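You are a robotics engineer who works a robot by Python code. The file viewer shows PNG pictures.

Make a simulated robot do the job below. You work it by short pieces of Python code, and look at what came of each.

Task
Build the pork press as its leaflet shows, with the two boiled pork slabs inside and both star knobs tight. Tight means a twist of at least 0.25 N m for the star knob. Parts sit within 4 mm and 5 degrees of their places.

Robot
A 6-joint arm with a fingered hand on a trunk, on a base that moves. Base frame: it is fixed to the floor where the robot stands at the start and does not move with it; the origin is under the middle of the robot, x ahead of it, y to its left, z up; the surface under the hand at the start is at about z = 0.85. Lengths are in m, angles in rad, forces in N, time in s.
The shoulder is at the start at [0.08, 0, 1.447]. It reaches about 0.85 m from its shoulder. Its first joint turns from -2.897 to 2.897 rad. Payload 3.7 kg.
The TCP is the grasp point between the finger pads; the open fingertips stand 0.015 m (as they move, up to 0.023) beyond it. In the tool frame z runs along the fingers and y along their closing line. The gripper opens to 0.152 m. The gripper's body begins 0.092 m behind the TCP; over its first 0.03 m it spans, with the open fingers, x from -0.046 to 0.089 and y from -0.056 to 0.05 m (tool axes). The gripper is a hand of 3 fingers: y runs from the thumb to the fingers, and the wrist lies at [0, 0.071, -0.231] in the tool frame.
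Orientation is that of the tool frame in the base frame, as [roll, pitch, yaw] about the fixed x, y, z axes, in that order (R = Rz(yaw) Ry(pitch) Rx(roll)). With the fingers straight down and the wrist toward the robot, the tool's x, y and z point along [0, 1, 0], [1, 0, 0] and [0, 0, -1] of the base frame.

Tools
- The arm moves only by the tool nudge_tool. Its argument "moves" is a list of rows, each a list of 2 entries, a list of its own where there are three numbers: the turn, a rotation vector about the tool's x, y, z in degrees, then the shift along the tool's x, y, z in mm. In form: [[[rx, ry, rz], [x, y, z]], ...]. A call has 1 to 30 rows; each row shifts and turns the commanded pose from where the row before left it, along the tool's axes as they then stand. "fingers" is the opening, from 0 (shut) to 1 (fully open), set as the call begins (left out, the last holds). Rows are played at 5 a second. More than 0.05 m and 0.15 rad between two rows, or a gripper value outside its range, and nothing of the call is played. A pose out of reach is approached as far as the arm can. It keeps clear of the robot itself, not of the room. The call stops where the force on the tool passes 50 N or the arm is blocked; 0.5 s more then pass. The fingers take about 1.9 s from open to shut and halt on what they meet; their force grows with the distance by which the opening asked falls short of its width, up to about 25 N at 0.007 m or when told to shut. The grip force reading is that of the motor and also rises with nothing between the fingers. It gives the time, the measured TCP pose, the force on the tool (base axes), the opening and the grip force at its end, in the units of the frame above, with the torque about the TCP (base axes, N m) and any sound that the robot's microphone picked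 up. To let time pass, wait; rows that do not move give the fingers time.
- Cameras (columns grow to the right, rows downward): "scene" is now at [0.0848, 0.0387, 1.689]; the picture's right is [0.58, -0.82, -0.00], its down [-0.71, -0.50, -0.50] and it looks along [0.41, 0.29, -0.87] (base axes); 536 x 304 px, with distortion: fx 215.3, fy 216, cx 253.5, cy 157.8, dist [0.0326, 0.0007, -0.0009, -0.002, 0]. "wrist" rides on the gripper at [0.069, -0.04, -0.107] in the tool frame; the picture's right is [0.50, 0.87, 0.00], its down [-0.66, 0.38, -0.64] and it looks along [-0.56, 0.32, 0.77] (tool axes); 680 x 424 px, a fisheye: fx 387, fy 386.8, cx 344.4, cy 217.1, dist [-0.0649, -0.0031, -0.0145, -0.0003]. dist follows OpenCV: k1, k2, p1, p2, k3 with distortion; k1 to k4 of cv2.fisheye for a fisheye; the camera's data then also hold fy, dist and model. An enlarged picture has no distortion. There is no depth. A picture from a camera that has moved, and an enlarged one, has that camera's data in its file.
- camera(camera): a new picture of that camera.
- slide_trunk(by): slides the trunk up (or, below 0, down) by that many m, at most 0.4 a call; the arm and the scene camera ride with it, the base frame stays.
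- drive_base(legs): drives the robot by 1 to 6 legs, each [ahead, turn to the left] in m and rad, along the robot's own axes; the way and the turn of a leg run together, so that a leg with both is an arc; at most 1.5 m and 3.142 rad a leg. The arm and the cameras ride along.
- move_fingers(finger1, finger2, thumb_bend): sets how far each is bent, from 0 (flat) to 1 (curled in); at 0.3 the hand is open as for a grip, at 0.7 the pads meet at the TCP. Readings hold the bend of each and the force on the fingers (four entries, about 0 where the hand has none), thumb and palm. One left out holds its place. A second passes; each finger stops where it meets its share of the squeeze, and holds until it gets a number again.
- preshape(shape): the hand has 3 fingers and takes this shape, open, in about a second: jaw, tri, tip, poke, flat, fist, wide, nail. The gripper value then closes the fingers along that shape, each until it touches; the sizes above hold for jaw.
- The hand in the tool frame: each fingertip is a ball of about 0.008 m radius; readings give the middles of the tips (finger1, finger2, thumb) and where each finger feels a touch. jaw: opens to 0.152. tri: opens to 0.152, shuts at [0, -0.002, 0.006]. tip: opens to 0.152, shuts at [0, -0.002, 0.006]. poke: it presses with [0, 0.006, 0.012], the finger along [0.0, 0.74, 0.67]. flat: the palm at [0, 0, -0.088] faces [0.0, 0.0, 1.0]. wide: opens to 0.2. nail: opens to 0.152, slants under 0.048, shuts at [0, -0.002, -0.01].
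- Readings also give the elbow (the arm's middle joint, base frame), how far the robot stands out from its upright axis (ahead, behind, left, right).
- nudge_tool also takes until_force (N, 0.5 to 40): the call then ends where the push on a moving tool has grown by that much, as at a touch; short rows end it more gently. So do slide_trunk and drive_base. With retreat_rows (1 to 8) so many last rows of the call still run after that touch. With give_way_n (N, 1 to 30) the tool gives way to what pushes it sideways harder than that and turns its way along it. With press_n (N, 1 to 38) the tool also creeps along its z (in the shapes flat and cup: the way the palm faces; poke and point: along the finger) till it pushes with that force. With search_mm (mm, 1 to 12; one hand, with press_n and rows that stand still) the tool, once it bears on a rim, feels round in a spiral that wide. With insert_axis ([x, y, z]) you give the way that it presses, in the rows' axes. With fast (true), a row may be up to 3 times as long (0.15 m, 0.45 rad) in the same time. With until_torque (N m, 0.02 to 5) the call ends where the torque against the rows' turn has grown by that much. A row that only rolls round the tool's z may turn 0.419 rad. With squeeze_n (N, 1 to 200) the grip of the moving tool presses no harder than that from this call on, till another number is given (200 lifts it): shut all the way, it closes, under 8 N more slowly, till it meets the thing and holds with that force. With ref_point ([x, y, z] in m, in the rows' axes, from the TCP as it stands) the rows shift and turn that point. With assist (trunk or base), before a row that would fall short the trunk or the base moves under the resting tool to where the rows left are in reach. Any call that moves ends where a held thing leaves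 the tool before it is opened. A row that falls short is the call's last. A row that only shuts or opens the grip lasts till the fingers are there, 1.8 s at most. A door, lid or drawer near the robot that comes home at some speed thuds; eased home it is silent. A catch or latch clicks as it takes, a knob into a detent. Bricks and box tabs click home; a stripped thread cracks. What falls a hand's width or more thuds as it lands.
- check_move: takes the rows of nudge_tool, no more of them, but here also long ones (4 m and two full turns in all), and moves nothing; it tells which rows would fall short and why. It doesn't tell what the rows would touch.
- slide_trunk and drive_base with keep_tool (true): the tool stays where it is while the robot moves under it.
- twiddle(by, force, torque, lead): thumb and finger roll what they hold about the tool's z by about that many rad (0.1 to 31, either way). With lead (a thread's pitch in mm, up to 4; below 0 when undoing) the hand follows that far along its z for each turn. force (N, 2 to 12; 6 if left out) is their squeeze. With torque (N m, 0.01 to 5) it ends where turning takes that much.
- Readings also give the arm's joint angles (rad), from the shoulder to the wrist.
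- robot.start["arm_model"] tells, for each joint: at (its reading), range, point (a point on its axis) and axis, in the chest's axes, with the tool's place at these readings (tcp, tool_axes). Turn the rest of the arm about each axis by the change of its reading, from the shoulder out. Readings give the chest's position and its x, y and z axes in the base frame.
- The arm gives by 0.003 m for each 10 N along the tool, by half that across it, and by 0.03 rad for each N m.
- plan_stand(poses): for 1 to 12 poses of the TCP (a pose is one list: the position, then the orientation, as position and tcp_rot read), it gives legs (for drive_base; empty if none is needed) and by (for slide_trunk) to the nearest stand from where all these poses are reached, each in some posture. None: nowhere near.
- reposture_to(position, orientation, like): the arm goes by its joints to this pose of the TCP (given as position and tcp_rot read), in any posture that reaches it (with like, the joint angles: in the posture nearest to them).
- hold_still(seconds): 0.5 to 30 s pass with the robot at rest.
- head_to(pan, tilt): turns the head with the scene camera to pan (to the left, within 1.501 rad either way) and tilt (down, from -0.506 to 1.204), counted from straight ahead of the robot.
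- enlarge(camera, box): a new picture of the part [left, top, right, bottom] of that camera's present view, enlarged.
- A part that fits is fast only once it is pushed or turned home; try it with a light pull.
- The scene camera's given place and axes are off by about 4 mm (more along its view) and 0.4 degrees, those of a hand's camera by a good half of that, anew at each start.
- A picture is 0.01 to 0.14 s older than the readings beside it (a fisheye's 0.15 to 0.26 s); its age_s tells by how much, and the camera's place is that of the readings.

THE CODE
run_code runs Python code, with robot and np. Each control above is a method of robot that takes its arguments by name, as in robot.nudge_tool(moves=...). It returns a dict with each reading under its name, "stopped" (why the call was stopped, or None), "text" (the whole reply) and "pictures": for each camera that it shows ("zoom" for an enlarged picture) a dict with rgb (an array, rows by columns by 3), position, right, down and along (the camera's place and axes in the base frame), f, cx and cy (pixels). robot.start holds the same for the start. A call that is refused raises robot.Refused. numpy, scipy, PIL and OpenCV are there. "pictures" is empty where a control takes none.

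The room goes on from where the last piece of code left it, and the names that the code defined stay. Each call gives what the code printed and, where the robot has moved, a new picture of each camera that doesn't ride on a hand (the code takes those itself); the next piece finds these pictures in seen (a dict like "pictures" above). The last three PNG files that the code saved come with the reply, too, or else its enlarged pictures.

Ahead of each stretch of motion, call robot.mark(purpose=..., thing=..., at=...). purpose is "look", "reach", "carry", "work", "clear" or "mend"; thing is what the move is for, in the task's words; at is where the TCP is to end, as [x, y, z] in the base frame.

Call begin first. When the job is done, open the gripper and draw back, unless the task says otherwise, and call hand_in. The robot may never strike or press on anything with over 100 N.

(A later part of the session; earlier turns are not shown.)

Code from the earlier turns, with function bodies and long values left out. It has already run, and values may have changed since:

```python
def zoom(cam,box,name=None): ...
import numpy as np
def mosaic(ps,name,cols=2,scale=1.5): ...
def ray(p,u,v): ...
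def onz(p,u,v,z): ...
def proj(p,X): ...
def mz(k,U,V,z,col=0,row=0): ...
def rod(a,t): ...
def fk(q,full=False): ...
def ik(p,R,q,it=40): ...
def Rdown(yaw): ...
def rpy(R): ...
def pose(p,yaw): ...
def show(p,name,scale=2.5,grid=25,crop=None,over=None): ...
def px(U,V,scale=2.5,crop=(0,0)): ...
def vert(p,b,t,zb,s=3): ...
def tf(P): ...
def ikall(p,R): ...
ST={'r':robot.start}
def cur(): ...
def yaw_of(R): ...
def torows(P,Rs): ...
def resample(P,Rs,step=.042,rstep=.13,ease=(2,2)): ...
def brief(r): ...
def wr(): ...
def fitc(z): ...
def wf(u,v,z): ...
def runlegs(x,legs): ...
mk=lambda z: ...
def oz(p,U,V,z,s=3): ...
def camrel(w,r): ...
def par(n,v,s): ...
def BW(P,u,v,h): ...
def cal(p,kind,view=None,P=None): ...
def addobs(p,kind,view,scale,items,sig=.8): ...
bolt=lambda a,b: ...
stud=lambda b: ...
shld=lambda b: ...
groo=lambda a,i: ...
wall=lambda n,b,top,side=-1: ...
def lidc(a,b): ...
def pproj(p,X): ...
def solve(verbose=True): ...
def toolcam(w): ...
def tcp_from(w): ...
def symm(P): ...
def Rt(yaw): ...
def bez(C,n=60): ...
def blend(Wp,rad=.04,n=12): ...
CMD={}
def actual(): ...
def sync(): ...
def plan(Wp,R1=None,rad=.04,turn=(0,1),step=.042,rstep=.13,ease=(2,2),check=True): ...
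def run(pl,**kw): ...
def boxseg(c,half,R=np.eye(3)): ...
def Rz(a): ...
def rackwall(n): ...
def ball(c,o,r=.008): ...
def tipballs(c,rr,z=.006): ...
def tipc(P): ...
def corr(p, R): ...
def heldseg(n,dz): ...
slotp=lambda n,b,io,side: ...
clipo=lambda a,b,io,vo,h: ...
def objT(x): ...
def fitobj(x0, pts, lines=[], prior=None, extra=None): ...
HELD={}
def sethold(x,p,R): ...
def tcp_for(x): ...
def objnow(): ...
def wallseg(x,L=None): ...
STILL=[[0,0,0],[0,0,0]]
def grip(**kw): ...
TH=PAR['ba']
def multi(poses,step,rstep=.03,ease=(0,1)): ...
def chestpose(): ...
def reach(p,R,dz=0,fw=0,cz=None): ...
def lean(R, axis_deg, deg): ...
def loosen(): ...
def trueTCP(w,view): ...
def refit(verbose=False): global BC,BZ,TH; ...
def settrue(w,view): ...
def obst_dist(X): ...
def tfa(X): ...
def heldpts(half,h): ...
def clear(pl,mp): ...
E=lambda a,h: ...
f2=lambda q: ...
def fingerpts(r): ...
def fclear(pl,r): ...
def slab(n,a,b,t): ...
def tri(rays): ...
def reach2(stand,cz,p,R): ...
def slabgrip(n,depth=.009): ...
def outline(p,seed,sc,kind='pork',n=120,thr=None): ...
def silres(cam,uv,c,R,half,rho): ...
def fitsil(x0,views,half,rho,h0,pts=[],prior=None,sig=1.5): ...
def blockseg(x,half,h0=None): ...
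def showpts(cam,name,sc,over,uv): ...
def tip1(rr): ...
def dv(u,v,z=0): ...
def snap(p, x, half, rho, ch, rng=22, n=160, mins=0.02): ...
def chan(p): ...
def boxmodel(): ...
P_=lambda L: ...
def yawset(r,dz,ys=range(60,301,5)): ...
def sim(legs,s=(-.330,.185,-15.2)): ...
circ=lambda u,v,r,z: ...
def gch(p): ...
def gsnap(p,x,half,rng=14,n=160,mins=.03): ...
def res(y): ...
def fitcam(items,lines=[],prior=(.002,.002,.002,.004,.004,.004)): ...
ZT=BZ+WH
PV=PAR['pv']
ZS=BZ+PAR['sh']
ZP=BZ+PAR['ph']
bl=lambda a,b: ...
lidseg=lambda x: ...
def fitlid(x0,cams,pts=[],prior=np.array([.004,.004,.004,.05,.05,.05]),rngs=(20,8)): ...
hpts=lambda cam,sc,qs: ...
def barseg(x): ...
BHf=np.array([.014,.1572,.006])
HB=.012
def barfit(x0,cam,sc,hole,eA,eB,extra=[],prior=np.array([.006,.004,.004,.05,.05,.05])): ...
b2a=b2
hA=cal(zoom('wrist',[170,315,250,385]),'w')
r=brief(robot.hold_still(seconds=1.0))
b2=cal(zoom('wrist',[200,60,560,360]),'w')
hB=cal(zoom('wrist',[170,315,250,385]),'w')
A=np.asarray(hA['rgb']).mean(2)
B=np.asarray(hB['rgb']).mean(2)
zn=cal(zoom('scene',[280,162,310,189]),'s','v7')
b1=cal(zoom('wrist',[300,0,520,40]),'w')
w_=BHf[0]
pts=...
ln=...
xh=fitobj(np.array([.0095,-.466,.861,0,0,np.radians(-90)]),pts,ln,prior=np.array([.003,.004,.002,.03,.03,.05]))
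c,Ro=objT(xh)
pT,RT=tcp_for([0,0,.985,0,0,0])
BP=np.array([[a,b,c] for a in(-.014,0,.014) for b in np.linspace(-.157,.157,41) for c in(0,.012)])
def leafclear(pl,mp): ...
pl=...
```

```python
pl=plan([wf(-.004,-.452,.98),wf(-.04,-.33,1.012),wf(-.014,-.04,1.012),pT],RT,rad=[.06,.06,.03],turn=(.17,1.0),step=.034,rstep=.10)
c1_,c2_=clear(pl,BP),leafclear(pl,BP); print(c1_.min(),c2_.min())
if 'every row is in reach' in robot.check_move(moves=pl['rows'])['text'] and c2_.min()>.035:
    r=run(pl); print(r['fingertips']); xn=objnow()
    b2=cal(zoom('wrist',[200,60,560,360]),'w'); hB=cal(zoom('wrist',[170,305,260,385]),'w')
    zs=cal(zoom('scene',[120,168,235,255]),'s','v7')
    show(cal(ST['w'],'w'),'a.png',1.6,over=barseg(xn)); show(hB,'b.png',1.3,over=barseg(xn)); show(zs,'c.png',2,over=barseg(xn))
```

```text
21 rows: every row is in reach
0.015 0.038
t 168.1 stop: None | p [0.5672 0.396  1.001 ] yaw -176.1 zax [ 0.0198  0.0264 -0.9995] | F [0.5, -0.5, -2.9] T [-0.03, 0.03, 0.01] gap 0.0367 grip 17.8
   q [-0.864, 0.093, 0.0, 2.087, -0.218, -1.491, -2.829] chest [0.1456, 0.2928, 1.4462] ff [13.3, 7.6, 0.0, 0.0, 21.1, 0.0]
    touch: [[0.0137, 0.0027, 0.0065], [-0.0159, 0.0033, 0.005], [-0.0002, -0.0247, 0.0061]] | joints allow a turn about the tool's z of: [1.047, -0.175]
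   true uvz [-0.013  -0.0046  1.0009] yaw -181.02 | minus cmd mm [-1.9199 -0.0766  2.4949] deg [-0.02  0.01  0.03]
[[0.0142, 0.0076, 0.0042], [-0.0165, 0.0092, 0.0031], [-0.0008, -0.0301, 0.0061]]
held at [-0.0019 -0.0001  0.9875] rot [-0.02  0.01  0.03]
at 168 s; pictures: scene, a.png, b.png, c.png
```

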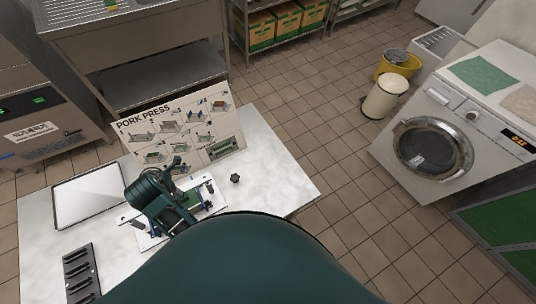

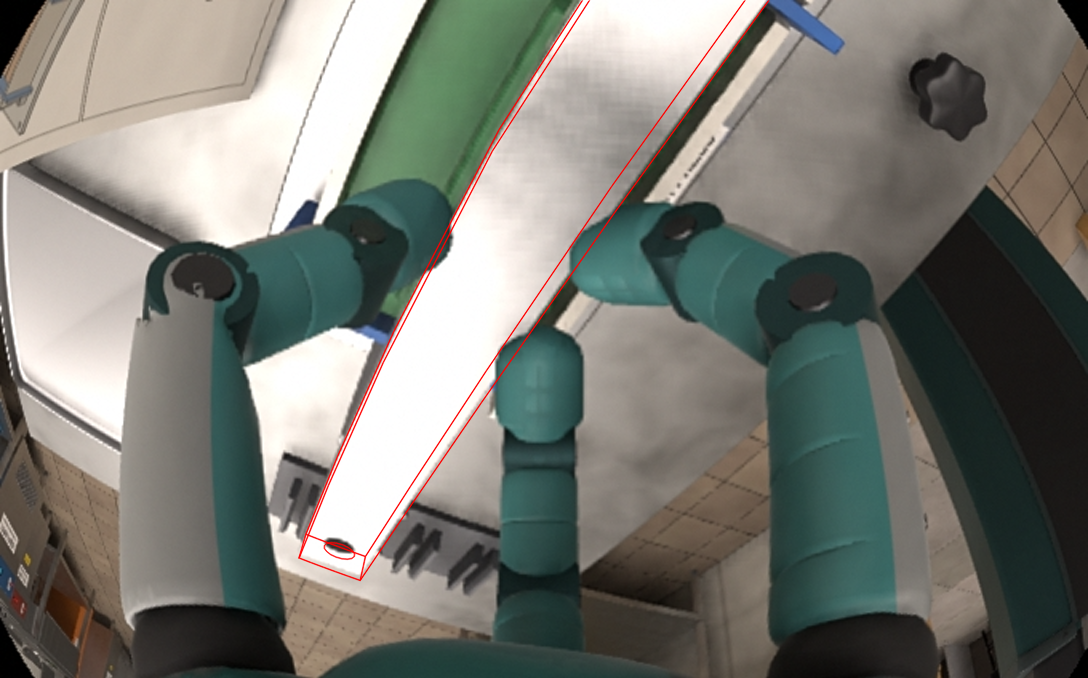

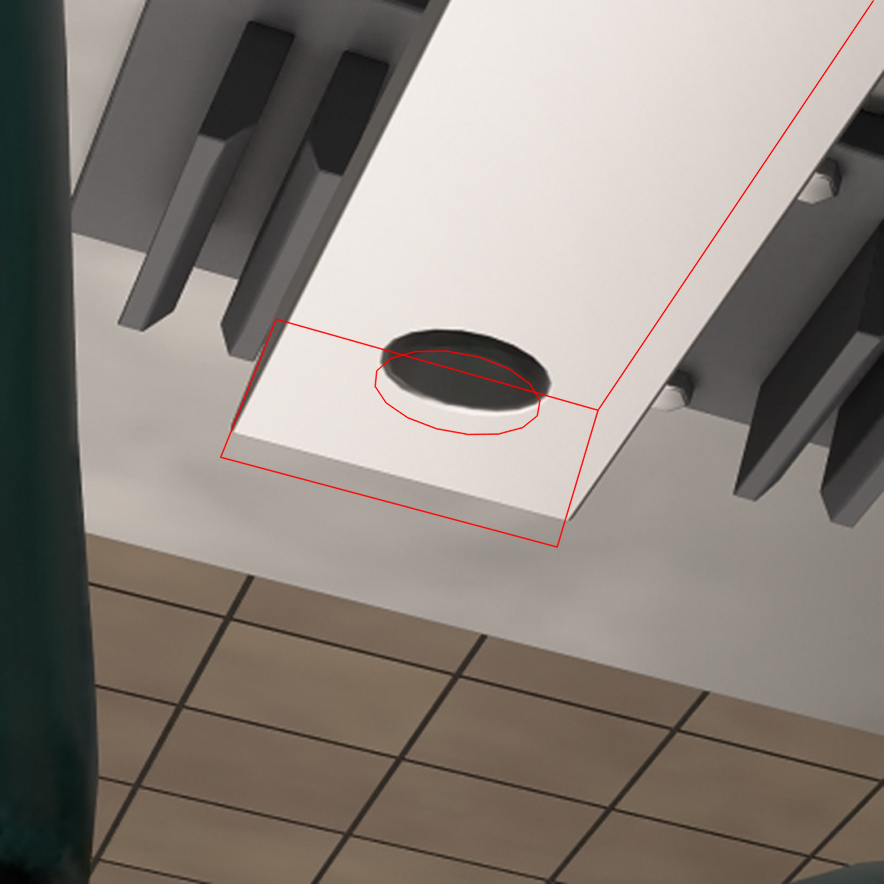

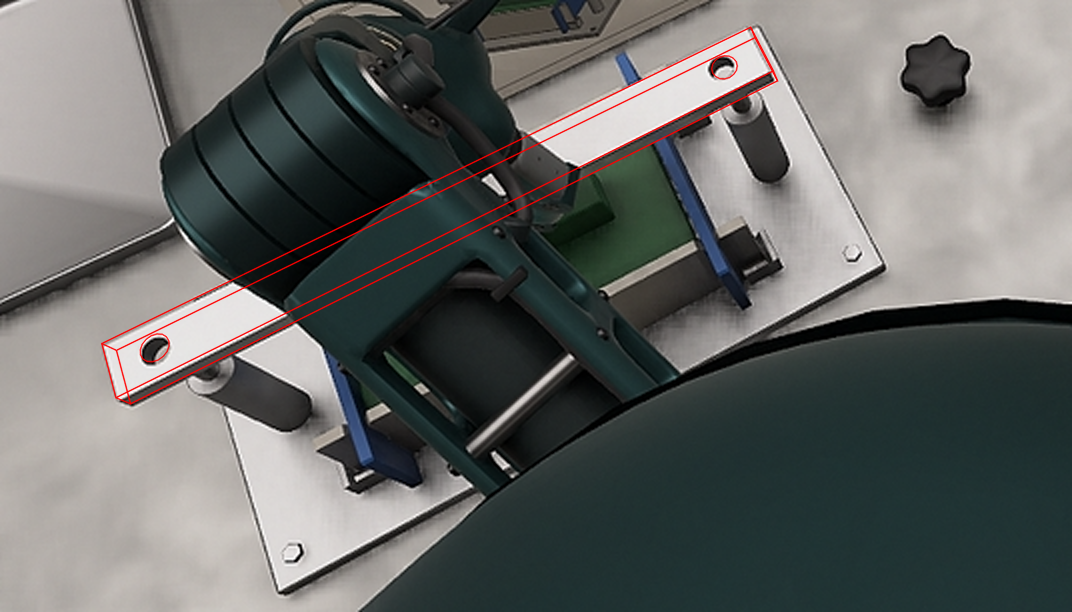

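```python
eL=cal(zoom('scene',[110,205,162,250]),'s','v7'); eR=cal(zoom('scene',[180,170,232,212]),'s','v7')
b1=cal(zoom('wrist',[250,0,560,150]),'w')
def marks():
    return [[wf(*bl(a,b))] for a in(-1,1) for b in(-1,1)]+[np.array([wf(.0112*np.cos(t),b*PV+.0112*np.sin(t),ZP) for t in np.linspace(0,2*np.pi,17)]) for b in(-1,1)]
show(eL,'a.png',2.2,over=marks()); show(eR,'b.png',2.2,over=marks()); show(b1,'c.png',1.5,over=boxmodel())
```

```text
at 168 s; pictures: a.png, b.png, c.png
```

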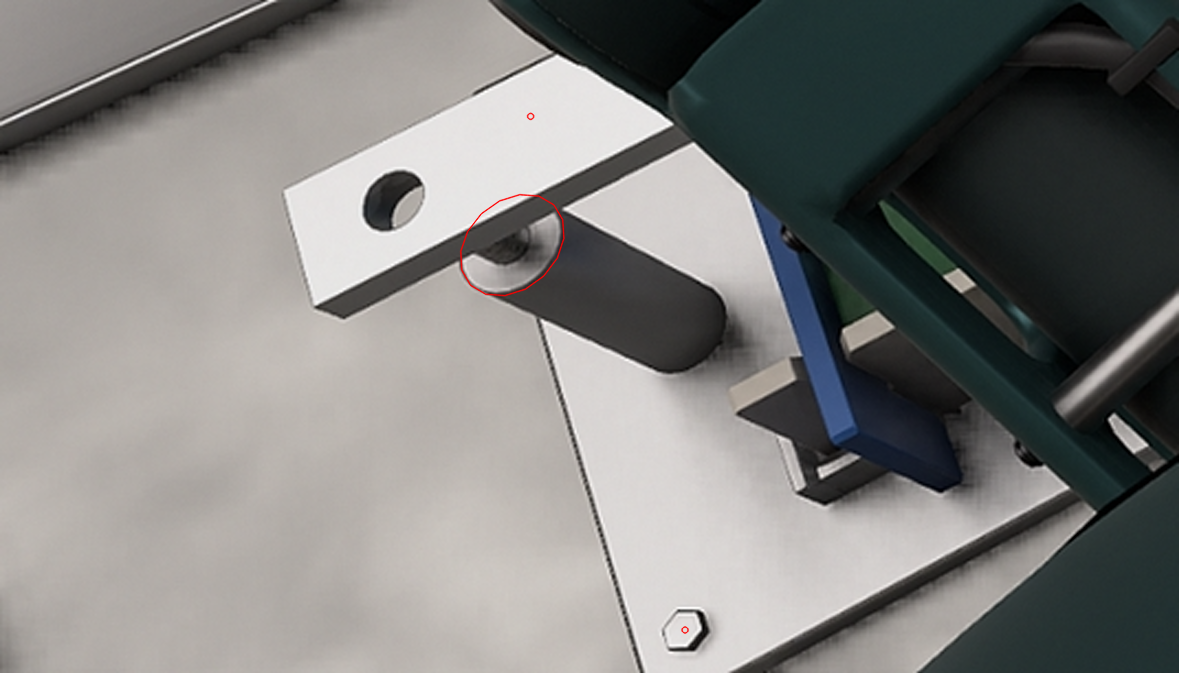

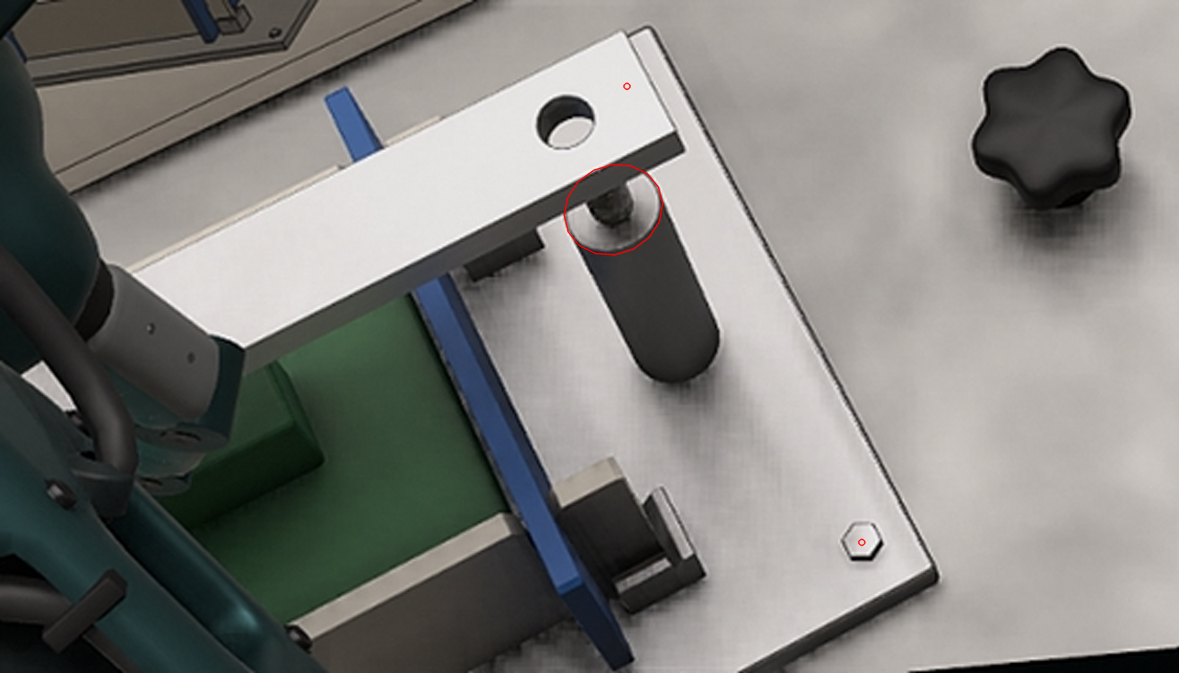

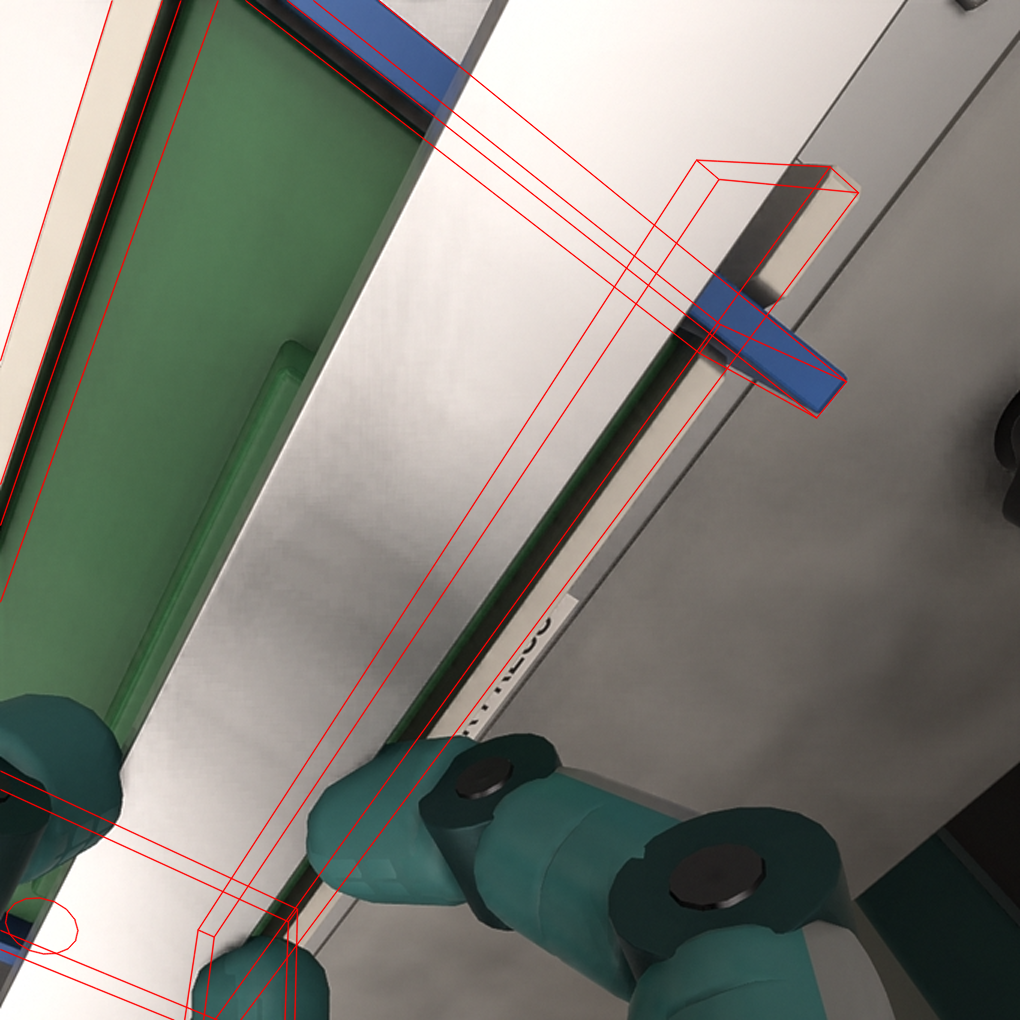

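```python
def barfit2(x0,eLp,eRp,hBp,edges,cams):
    eL,eR,hB,b1=cams
    W=lambda s,e,h:(lambda x:(s*x[6],e*x[7],h*x[8]))
    Hh=lambda e:(lambda x:(0,e*x[9],x[8]))
    pts=[(eL,2.2,list(zip([Hh(1),W(1,1,1),W(-1,1,1),W(-1,1,0)],eLp)),.6),(eR,2.2,list(zip([Hh(-1),W(1,-1,1),W(-1,-1,1),W(-1,-1,0)],eRp)),.6),(hB,1.3,list(zip([Hh(1),W(1,1,1),W(-1,1,1)],hBp)),4.)]
    ln=[(b1,1.5,[((W(1,-1,1),W(1,1,1)),q) for q in edges[0]]+[((W(-1,-1,1),W(-1,1,1)),q) for q in edges[1]],2.)]
    x=fitobj(np.r_[x0[:6],.0137,.1572,.012,PV],pts,ln,prior=np.array([.004,.004,.004,.05,.05,.05,.001,.002,.001,.0002]))
    c,R=objT(x)
    for e in(1,-1): print('hole',e,'bottom centre minus stud top mm',((tf(c+R@[0,e*x[9],0])-[0,e*PV,ZS])*1000).round(1))
    return x
xh=barfit2(xn,[(394,200),(283,191),(314,307),(344,319)],[(566,122),(623,31),(676,131),(684,152)],[(466,371),(231,432),(567,521)],([(510,0),(122,770)],[(908,0),(385,745)]),(eL,eR,hB,b1))
BHf=np.array([xh[6],xh[7],xh[8]/2]); HB=xh[8]
show(eL,'a.png',2.2,over=barseg(xh[:6])); show(eR,'b.png',2.2,over=barseg(xh[:6]))
```

```text
pos [-0.0023  0.001   0.9865] +- [0.0002 0.0001 0.0005] rot deg [-0.6  -0.17  0.14] +- [0.11 0.75 0.06] rest [0.0137 0.1567 0.0117 0.1371] rms 0.55 max 1.5
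hole 1 bottom centre minus stud top mm [-2.6  0.9 13.8]
hole -1 bottom centre minus stud top mm [-2.   1.1 16.6]
at 168 s; pictures: a.png, b.png
```

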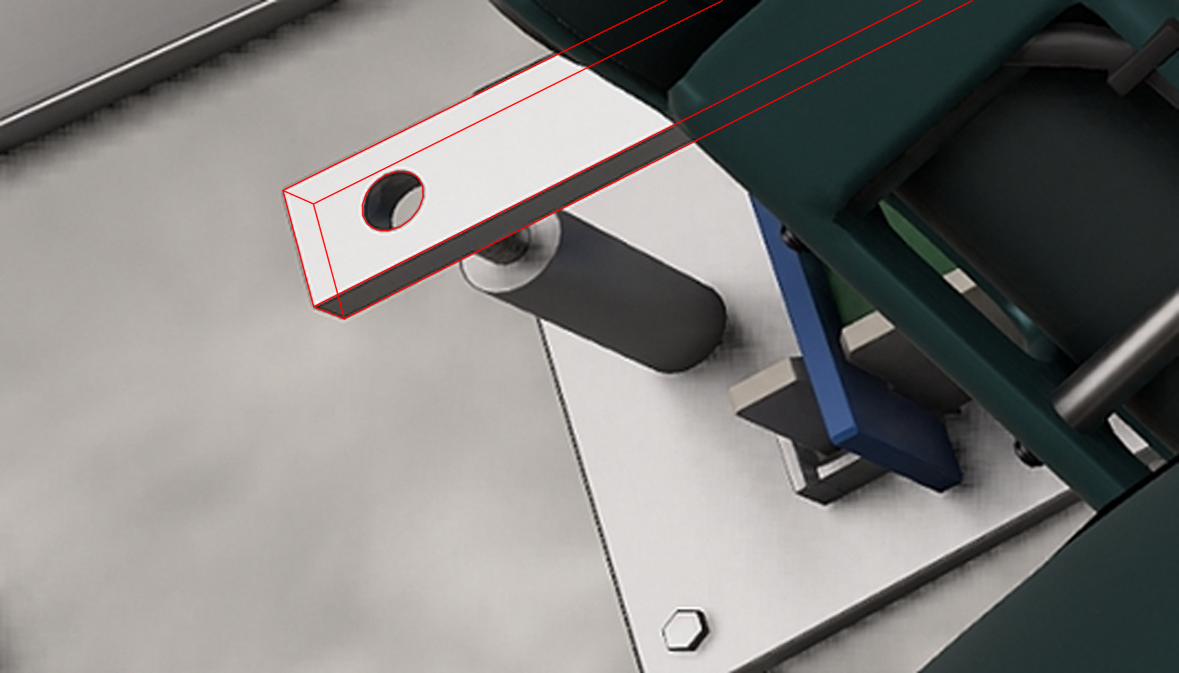

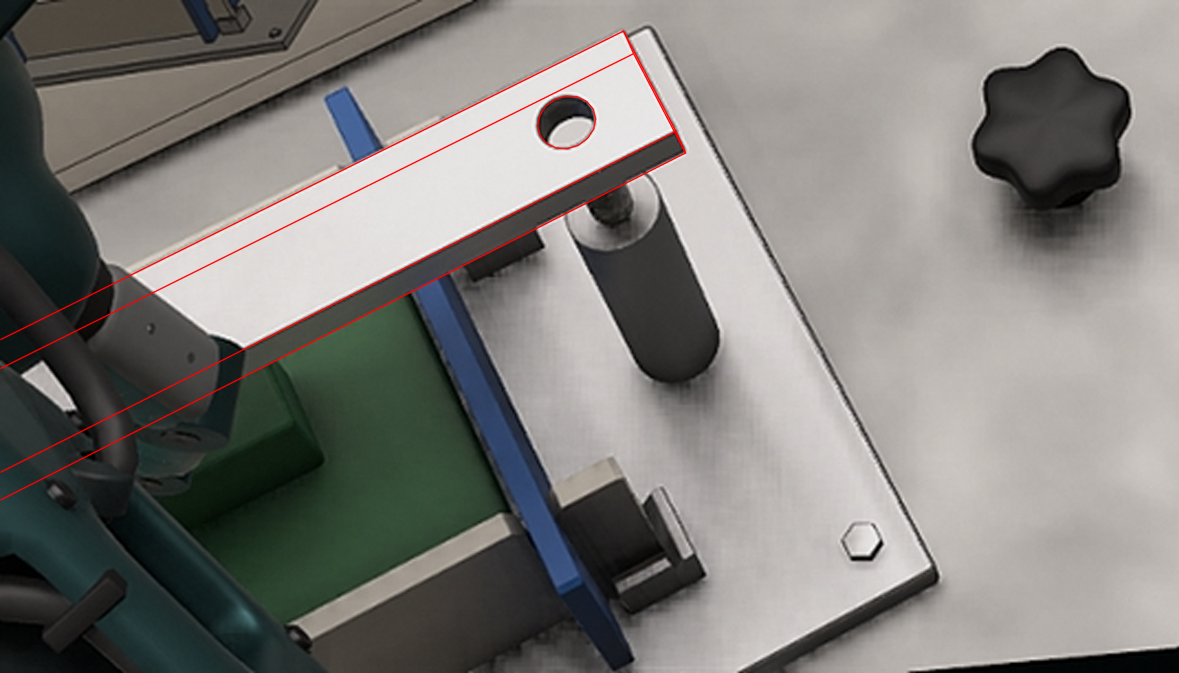

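```python
sethold(xh[:6],ST['p'],ST['R'])
pa,Ra=corr(*tcp_for([0,0,ZS+.003,np.radians(.1),0,0]))
pl=multi([(pa,Ra)],.005,ease=(0,1))
r=run(pl,until_force=2.5); xn=objnow()
eL=cal(zoom('scene',[110,205,162,250]),'s','v7'); eR=cal(zoom('scene',[180,170,232,212]),'s','v7')
b1=cal(zoom('wrist',[250,0,560,150]),'w'); hB=cal(zoom('wrist',[170,305,260,385]),'w')
show(eL,'a.png',2.2,over=marks()); show(eR,'b.png',2.2,over=marks()); show(hB,'c.png',1.3)
```

```text
t 169.4 stop: None | p [0.5688 0.3971 0.9884] yaw -176.2 zax [ 0.012   0.0389 -0.9992] | F [0.2, -1.3, -3.3] T [-0.02, 0.03, 0.03] gap 0.0367 grip 18.0
   q [-0.85, 0.086, 0.0, 2.047, -0.201, -1.447, -2.824] chest [0.1456, 0.2928, 1.4462] ff [13.3, 7.6, 0.1, 0.0, 21.0, 0.1]
    touch: [[0.0136, 0.0029, 0.006], [-0.0159, 0.0031, 0.005], [0.0002, -0.0259, 0.0051]] | joints allow a turn about the tool's z of: [1.222, -0.175]
   true uvz [-0.009  -0.0048  0.989 ] yaw -181.03 | minus cmd mm [-0.2287  0.8742  2.8348] deg [-0.03  0.14  0.18]
held at [0.0016 0.001  0.9747] rot [0.11 0.14 0.15]
at 169 s; pictures: scene, a.png, b.png, c.png
```

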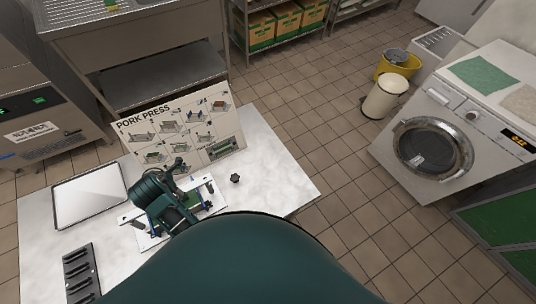

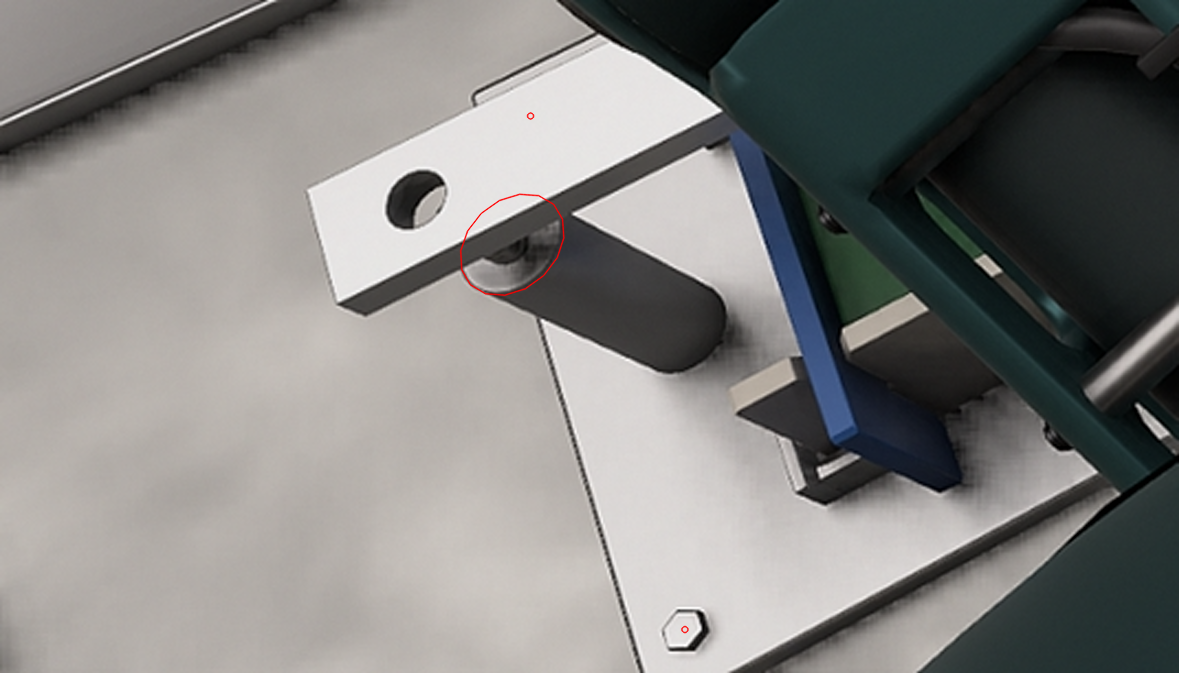

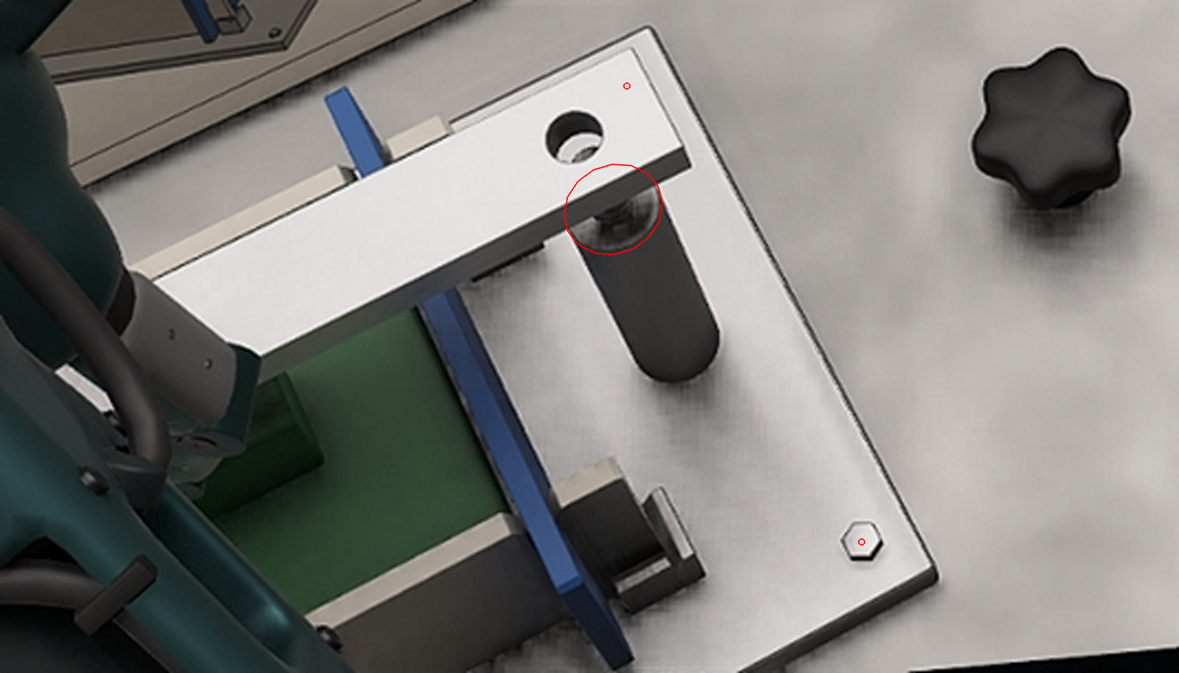

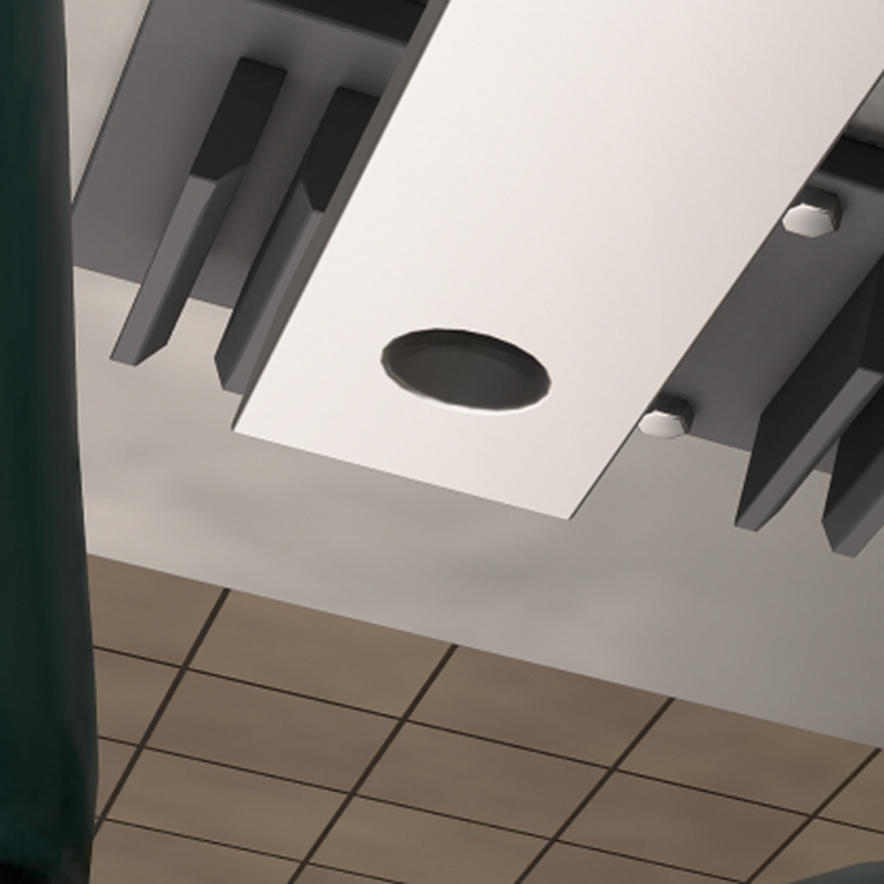

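```python
xh=barfit2(xn,[(416,199),(306,190),(336,304),(366,316)],[(575,138),(632,48),(683,147),(691,168)],[(467,370),(233,430),(569,520)],([(510,0),(122,770)],[(908,0),(385,745)]),(eL,eR,hB,b1))
show(b1,'c.png',1.5,over=boxmodel()+barseg(xh[:6]))
```

```text
pos [0.0012 0.001  0.973 ] +- [0.0002 0.0001 0.0005] rot deg [0.45 0.22 0.18] +- [0.11 0.78 0.06] rest [0.0138 0.157  0.012  0.1373] rms 0.92 max 2.8
hole 1 bottom centre minus stud top mm [0.7 1.1 2.8]
hole -1 bottom centre minus stud top mm [1.6 1.  0.6]
at 169 s; pictures: c.png
```

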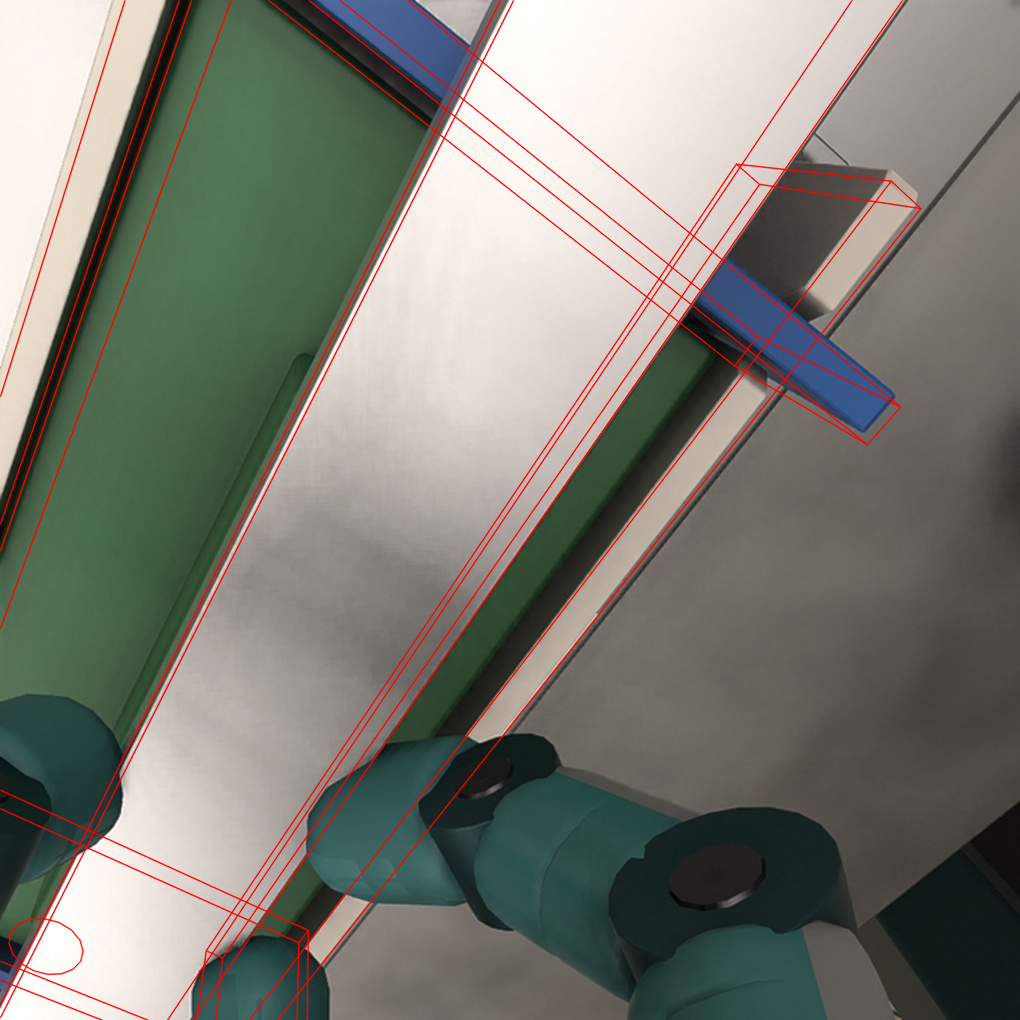

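```python
it1=[((-.0697,-.0943,ZT),(896,393)),((-.0697,-.0889,ZT),(864,433)),((-.0461,-.1117,ZT),(890,170)),((-.0515,-.1117,ZT),(919,195))]
ln=[(b1,1.5,((-.07,-.0946,ZT),(.07,-.0946,ZT)),[(412,0),(470,46),(730,259)],.7),(b1,1.5,((.0525,-.09,ZT),(.0525,.09,ZT)),[(112,0),(0,362)],1.5),(b1,1.5,((.0465,-.09,ZT),(.0465,.09,ZT)),[(167,0),(0,500)],1.),(b1,1.5,((-.0458,-.09,ZT),(-.0458,.09,ZT)),[(742,368),(466,735)],1.)]
mvc,mvp=fitcam([(b1,1.5,it1,1.5)],ln)
rd=(ST['p'].copy(),ST['R'].copy()); ST['p'],ST['R']=mvp(*rd); print('true-read',(tf(ST['p'])-tf(rd[0]))*1000)
xh=barfit2(xn,[(416,199),(306,190),(336,304),(366,316)],[(575,138),(632,48),(683,147),(691,168)],[(467,370),(233,430),(569,520)],([(510,0),(122,770)],[(908,0),(385,745)]),(eL,eR,mvc(hB),mvc(b1)))
```

```text
rms 0.87 rot [-0.09  0.08 -0.36] [ 0.8  2.1  1.7 -0.3 -0.1  0.6 -0.9  0.5 -0.5 -0.  -0.5 -0.2  0.6 -0.6  0.5 -1.1 -1.3 -0.6  0.2 -0.4 -0.4  0.3 -1.6]
true-read [-0.7604  0.5714 -0.9365]
pos [0.0009 0.0012 0.9735] +- [0.0002 0.0001 0.0005] rot deg [-0.13 -0.   -0.11] +- [0.11 0.76 0.06] rest [0.0137 0.1572 0.012  0.1373] rms 0.73 max 2.2
hole 1 bottom centre minus stud top mm [1.1 1.3 1.9]
hole -1 bottom centre minus stud top mm [0.6 1.  2.5]
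at 169 s; pictures: none, as the robot has not moved
```

```python
sethold(xh[:6],ST['p'],ST['R'])
pa=CMD['p']+dv(-.0009,-.0012,-.0005); pb=pa+[0,0,-.031]
pl=multi([(pa,CMD['R']),(pa+[0,0,-.006],CMD['R'])],.0016,ease=(0,0))
p2=np.array([pa+[0,0,-z] for z in(.009,.0125,.016,.0195,.0225,.025,.027,.0285,.030,.0315)])
P=np.vstack([pl['P'],p2]); Rs=[CMD['R']]*len(P); pl=dict(rows=torows(P,Rs),P=P,Rs=Rs)
r=run(pl,until_force=4.5); print(r['fingertips']); xn=objnow()
eL=cal(zoom('scene',[110,205,162,250]),'s','v7'); eR=cal(zoom('scene',[180,170,232,212]),'s','v7')
hB=cal(zoom('wrist',[170,305,260,385]),'w')
xseatbar=np.array([0,0,ZP,0,0,0])
show(eL,'a.png',2.2,over=barseg(xseatbar)); show(eR,'b.png',2.2,over=barseg(xseatbar)); show(hB,'c.png',1.3)
```

```text
t 172.9 stop: stopped in row 15: the force on the tool changed by as much as was asked; the commanded pose now lies on the row's line, as far along as the tool got | p [0.569  0.3942 0.9611] yaw -176.2 zax [ 0.0146  0.0441 -0.9989] | F [-0.8, -1.5, -3.0] T [0.06, 0.03, -0.02] gap 0.0368 grip 18.1
   q [-0.841, 0.047, 0.0, 1.984, -0.195, -1.34, -2.806] chest [0.1457, 0.2928, 1.4461] ff [13.3, 7.8, 0.1, 0.1, 21.4, 0.0]
    touch: [[0.0141, 0.0031, 0.0068], [-0.0163, 0.0032, 0.0051], [-0.0009, -0.0252, 0.0056]] | joints allow a turn about the tool's z of: [1.222, -0.175] | stopped in row 15: the force on the tool changed by as much as was asked; the commanded pose now lies on the row's line, as far along as the tool got
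   true uvz [-0.0116 -0.0068  0.9607] yaw -180.99 | minus cmd mm [0. 0. 0.] deg [0. 0. 0.]
[[0.0142, 0.0076, 0.0042], [-0.0165, 0.0092, 0.0031], [-0.0008, -0.0301, 0.0061]]
held at [-0.001  -0.0011  0.9462] rot [ 0.39 -0.14  0.3 ]
at 173 s; pictures: scene, a.png, b.png, c.png
```

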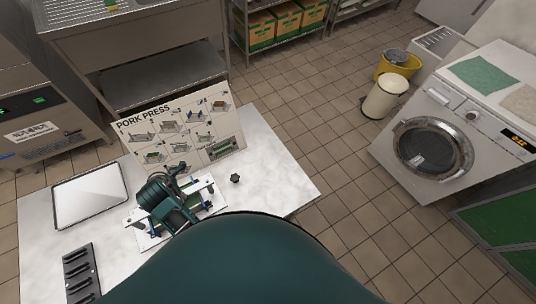

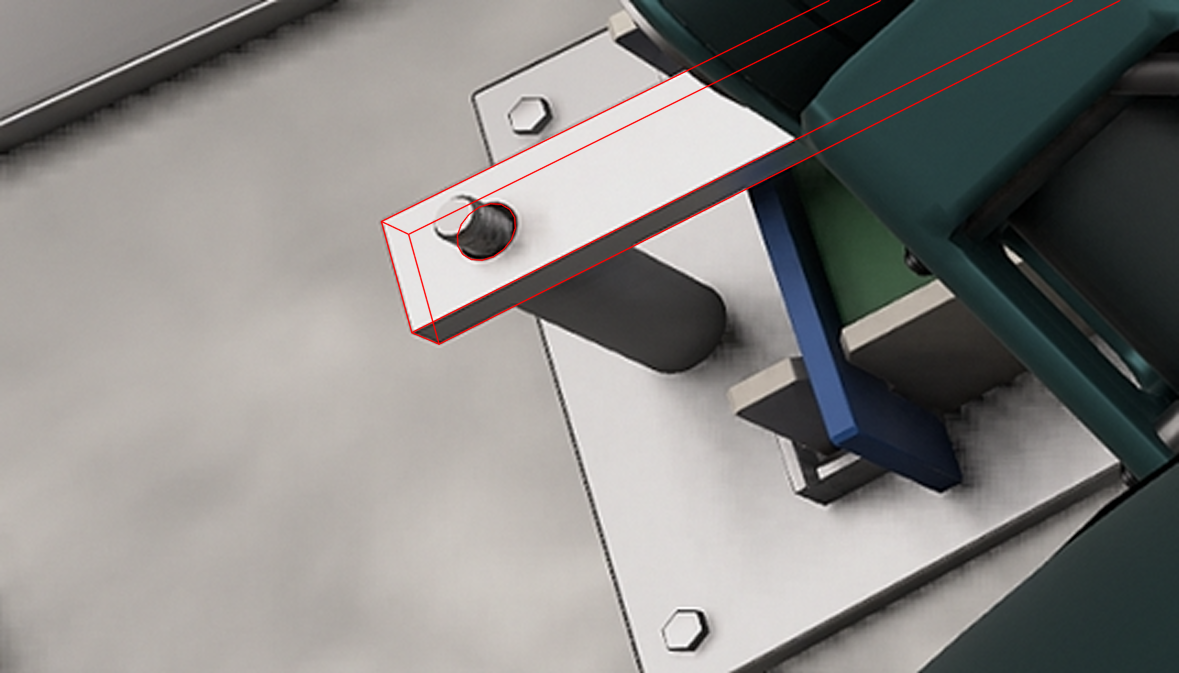

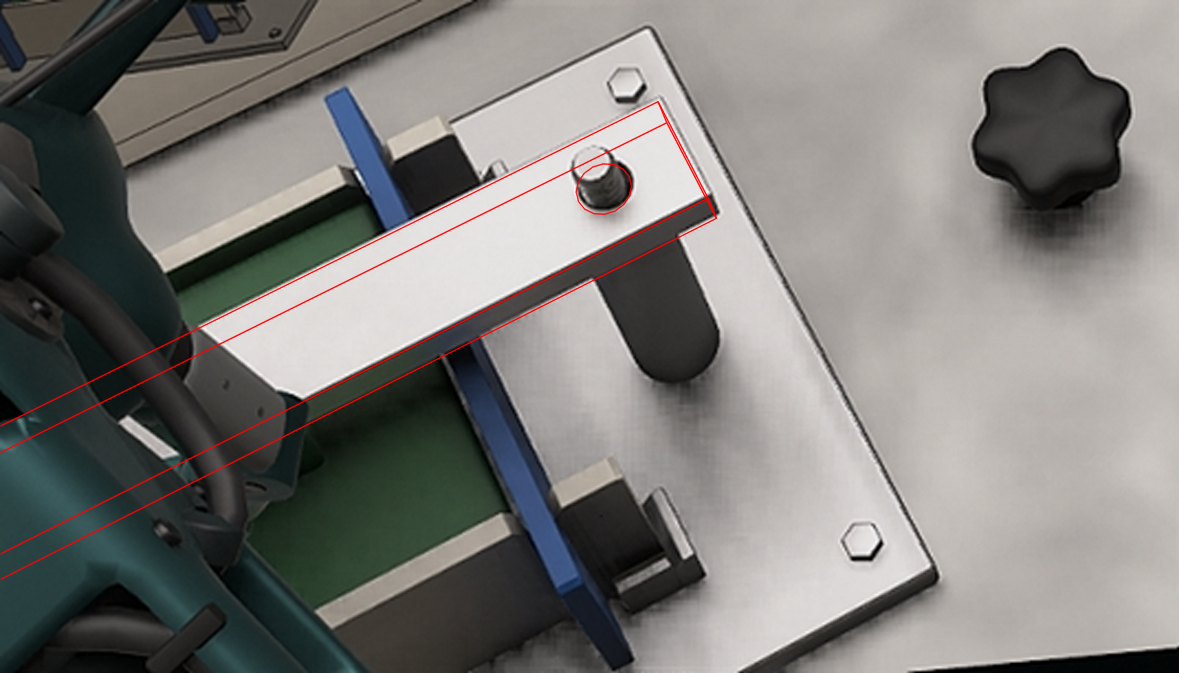

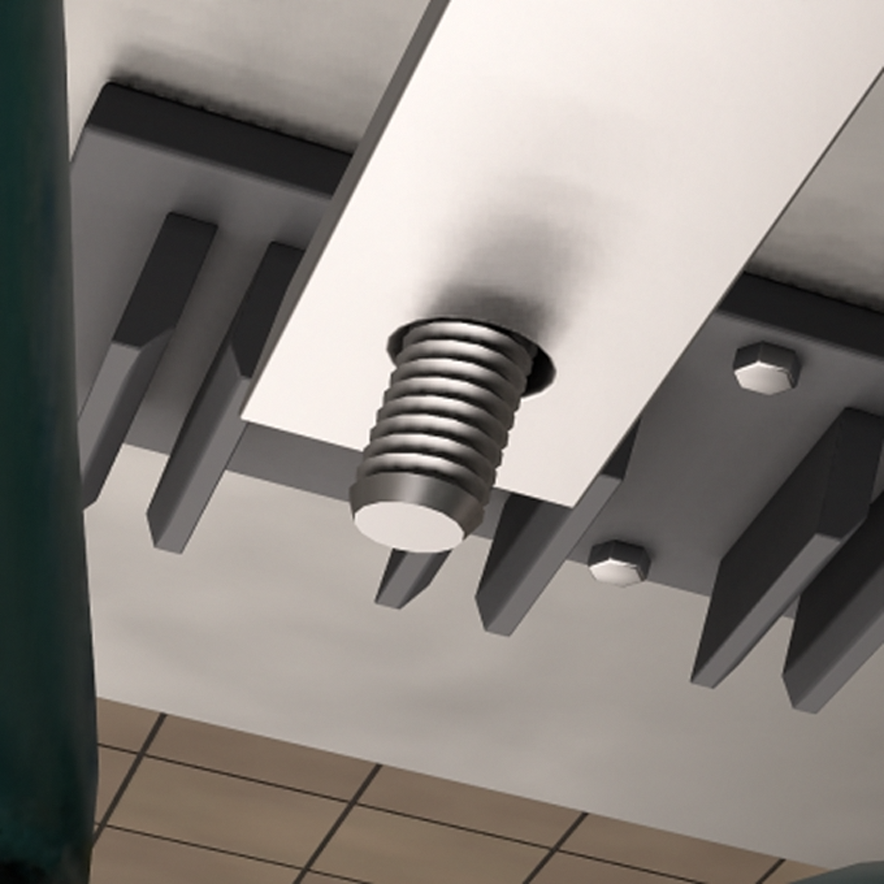

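```python
robot.mark(purpose='clear',thing='bar',at=[float(x) for x in CMD['p']+[0,0,.04]])
r=brief(robot.preshape(shape='tip')); print(r['fingertips'],r['bend'],r['shape'])
ST['p'],ST['R'],ST['w']=actual()
eR=cal(zoom('scene',[180,170,232,212]),'s','v7'); zs=cal(zoom('scene',[120,168,235,255]),'s','v7')
show(cal(ST['w'],'w'),'a.png',1.6,over=barseg(xseatbar)); show(zs,'b.png',2,over=barseg(xseatbar))
kn=cal(zoom('wrist',[560,30,670,140]),'w'); show(kn,'c.png',1.3)
```

```text
t 173.8 stop: None | p [0.5691 0.3942 0.961 ] yaw -176.2 zax [ 0.0164  0.0472 -0.9988] | F [-0.9, 0.2, -0.2] T [0.01, -0.01, 0.01] gap 0.1402 grip 0.0
   q [-0.841, 0.047, 0.0, 1.983, -0.194, -1.339, -2.806] chest [0.1454, 0.2927, 1.4462] ff [0.0, 0.0, 0.1, 0.0, 0.0, 0.0]
[[0.069, 0.0402, 0.0081], [-0.0719, 0.0412, 0.007], [-0.0001, -0.0798, 0.0084]] [0.32, 0.31, 0.33] tip
at 174 s; pictures: scene, a.png, b.png, c.png
```

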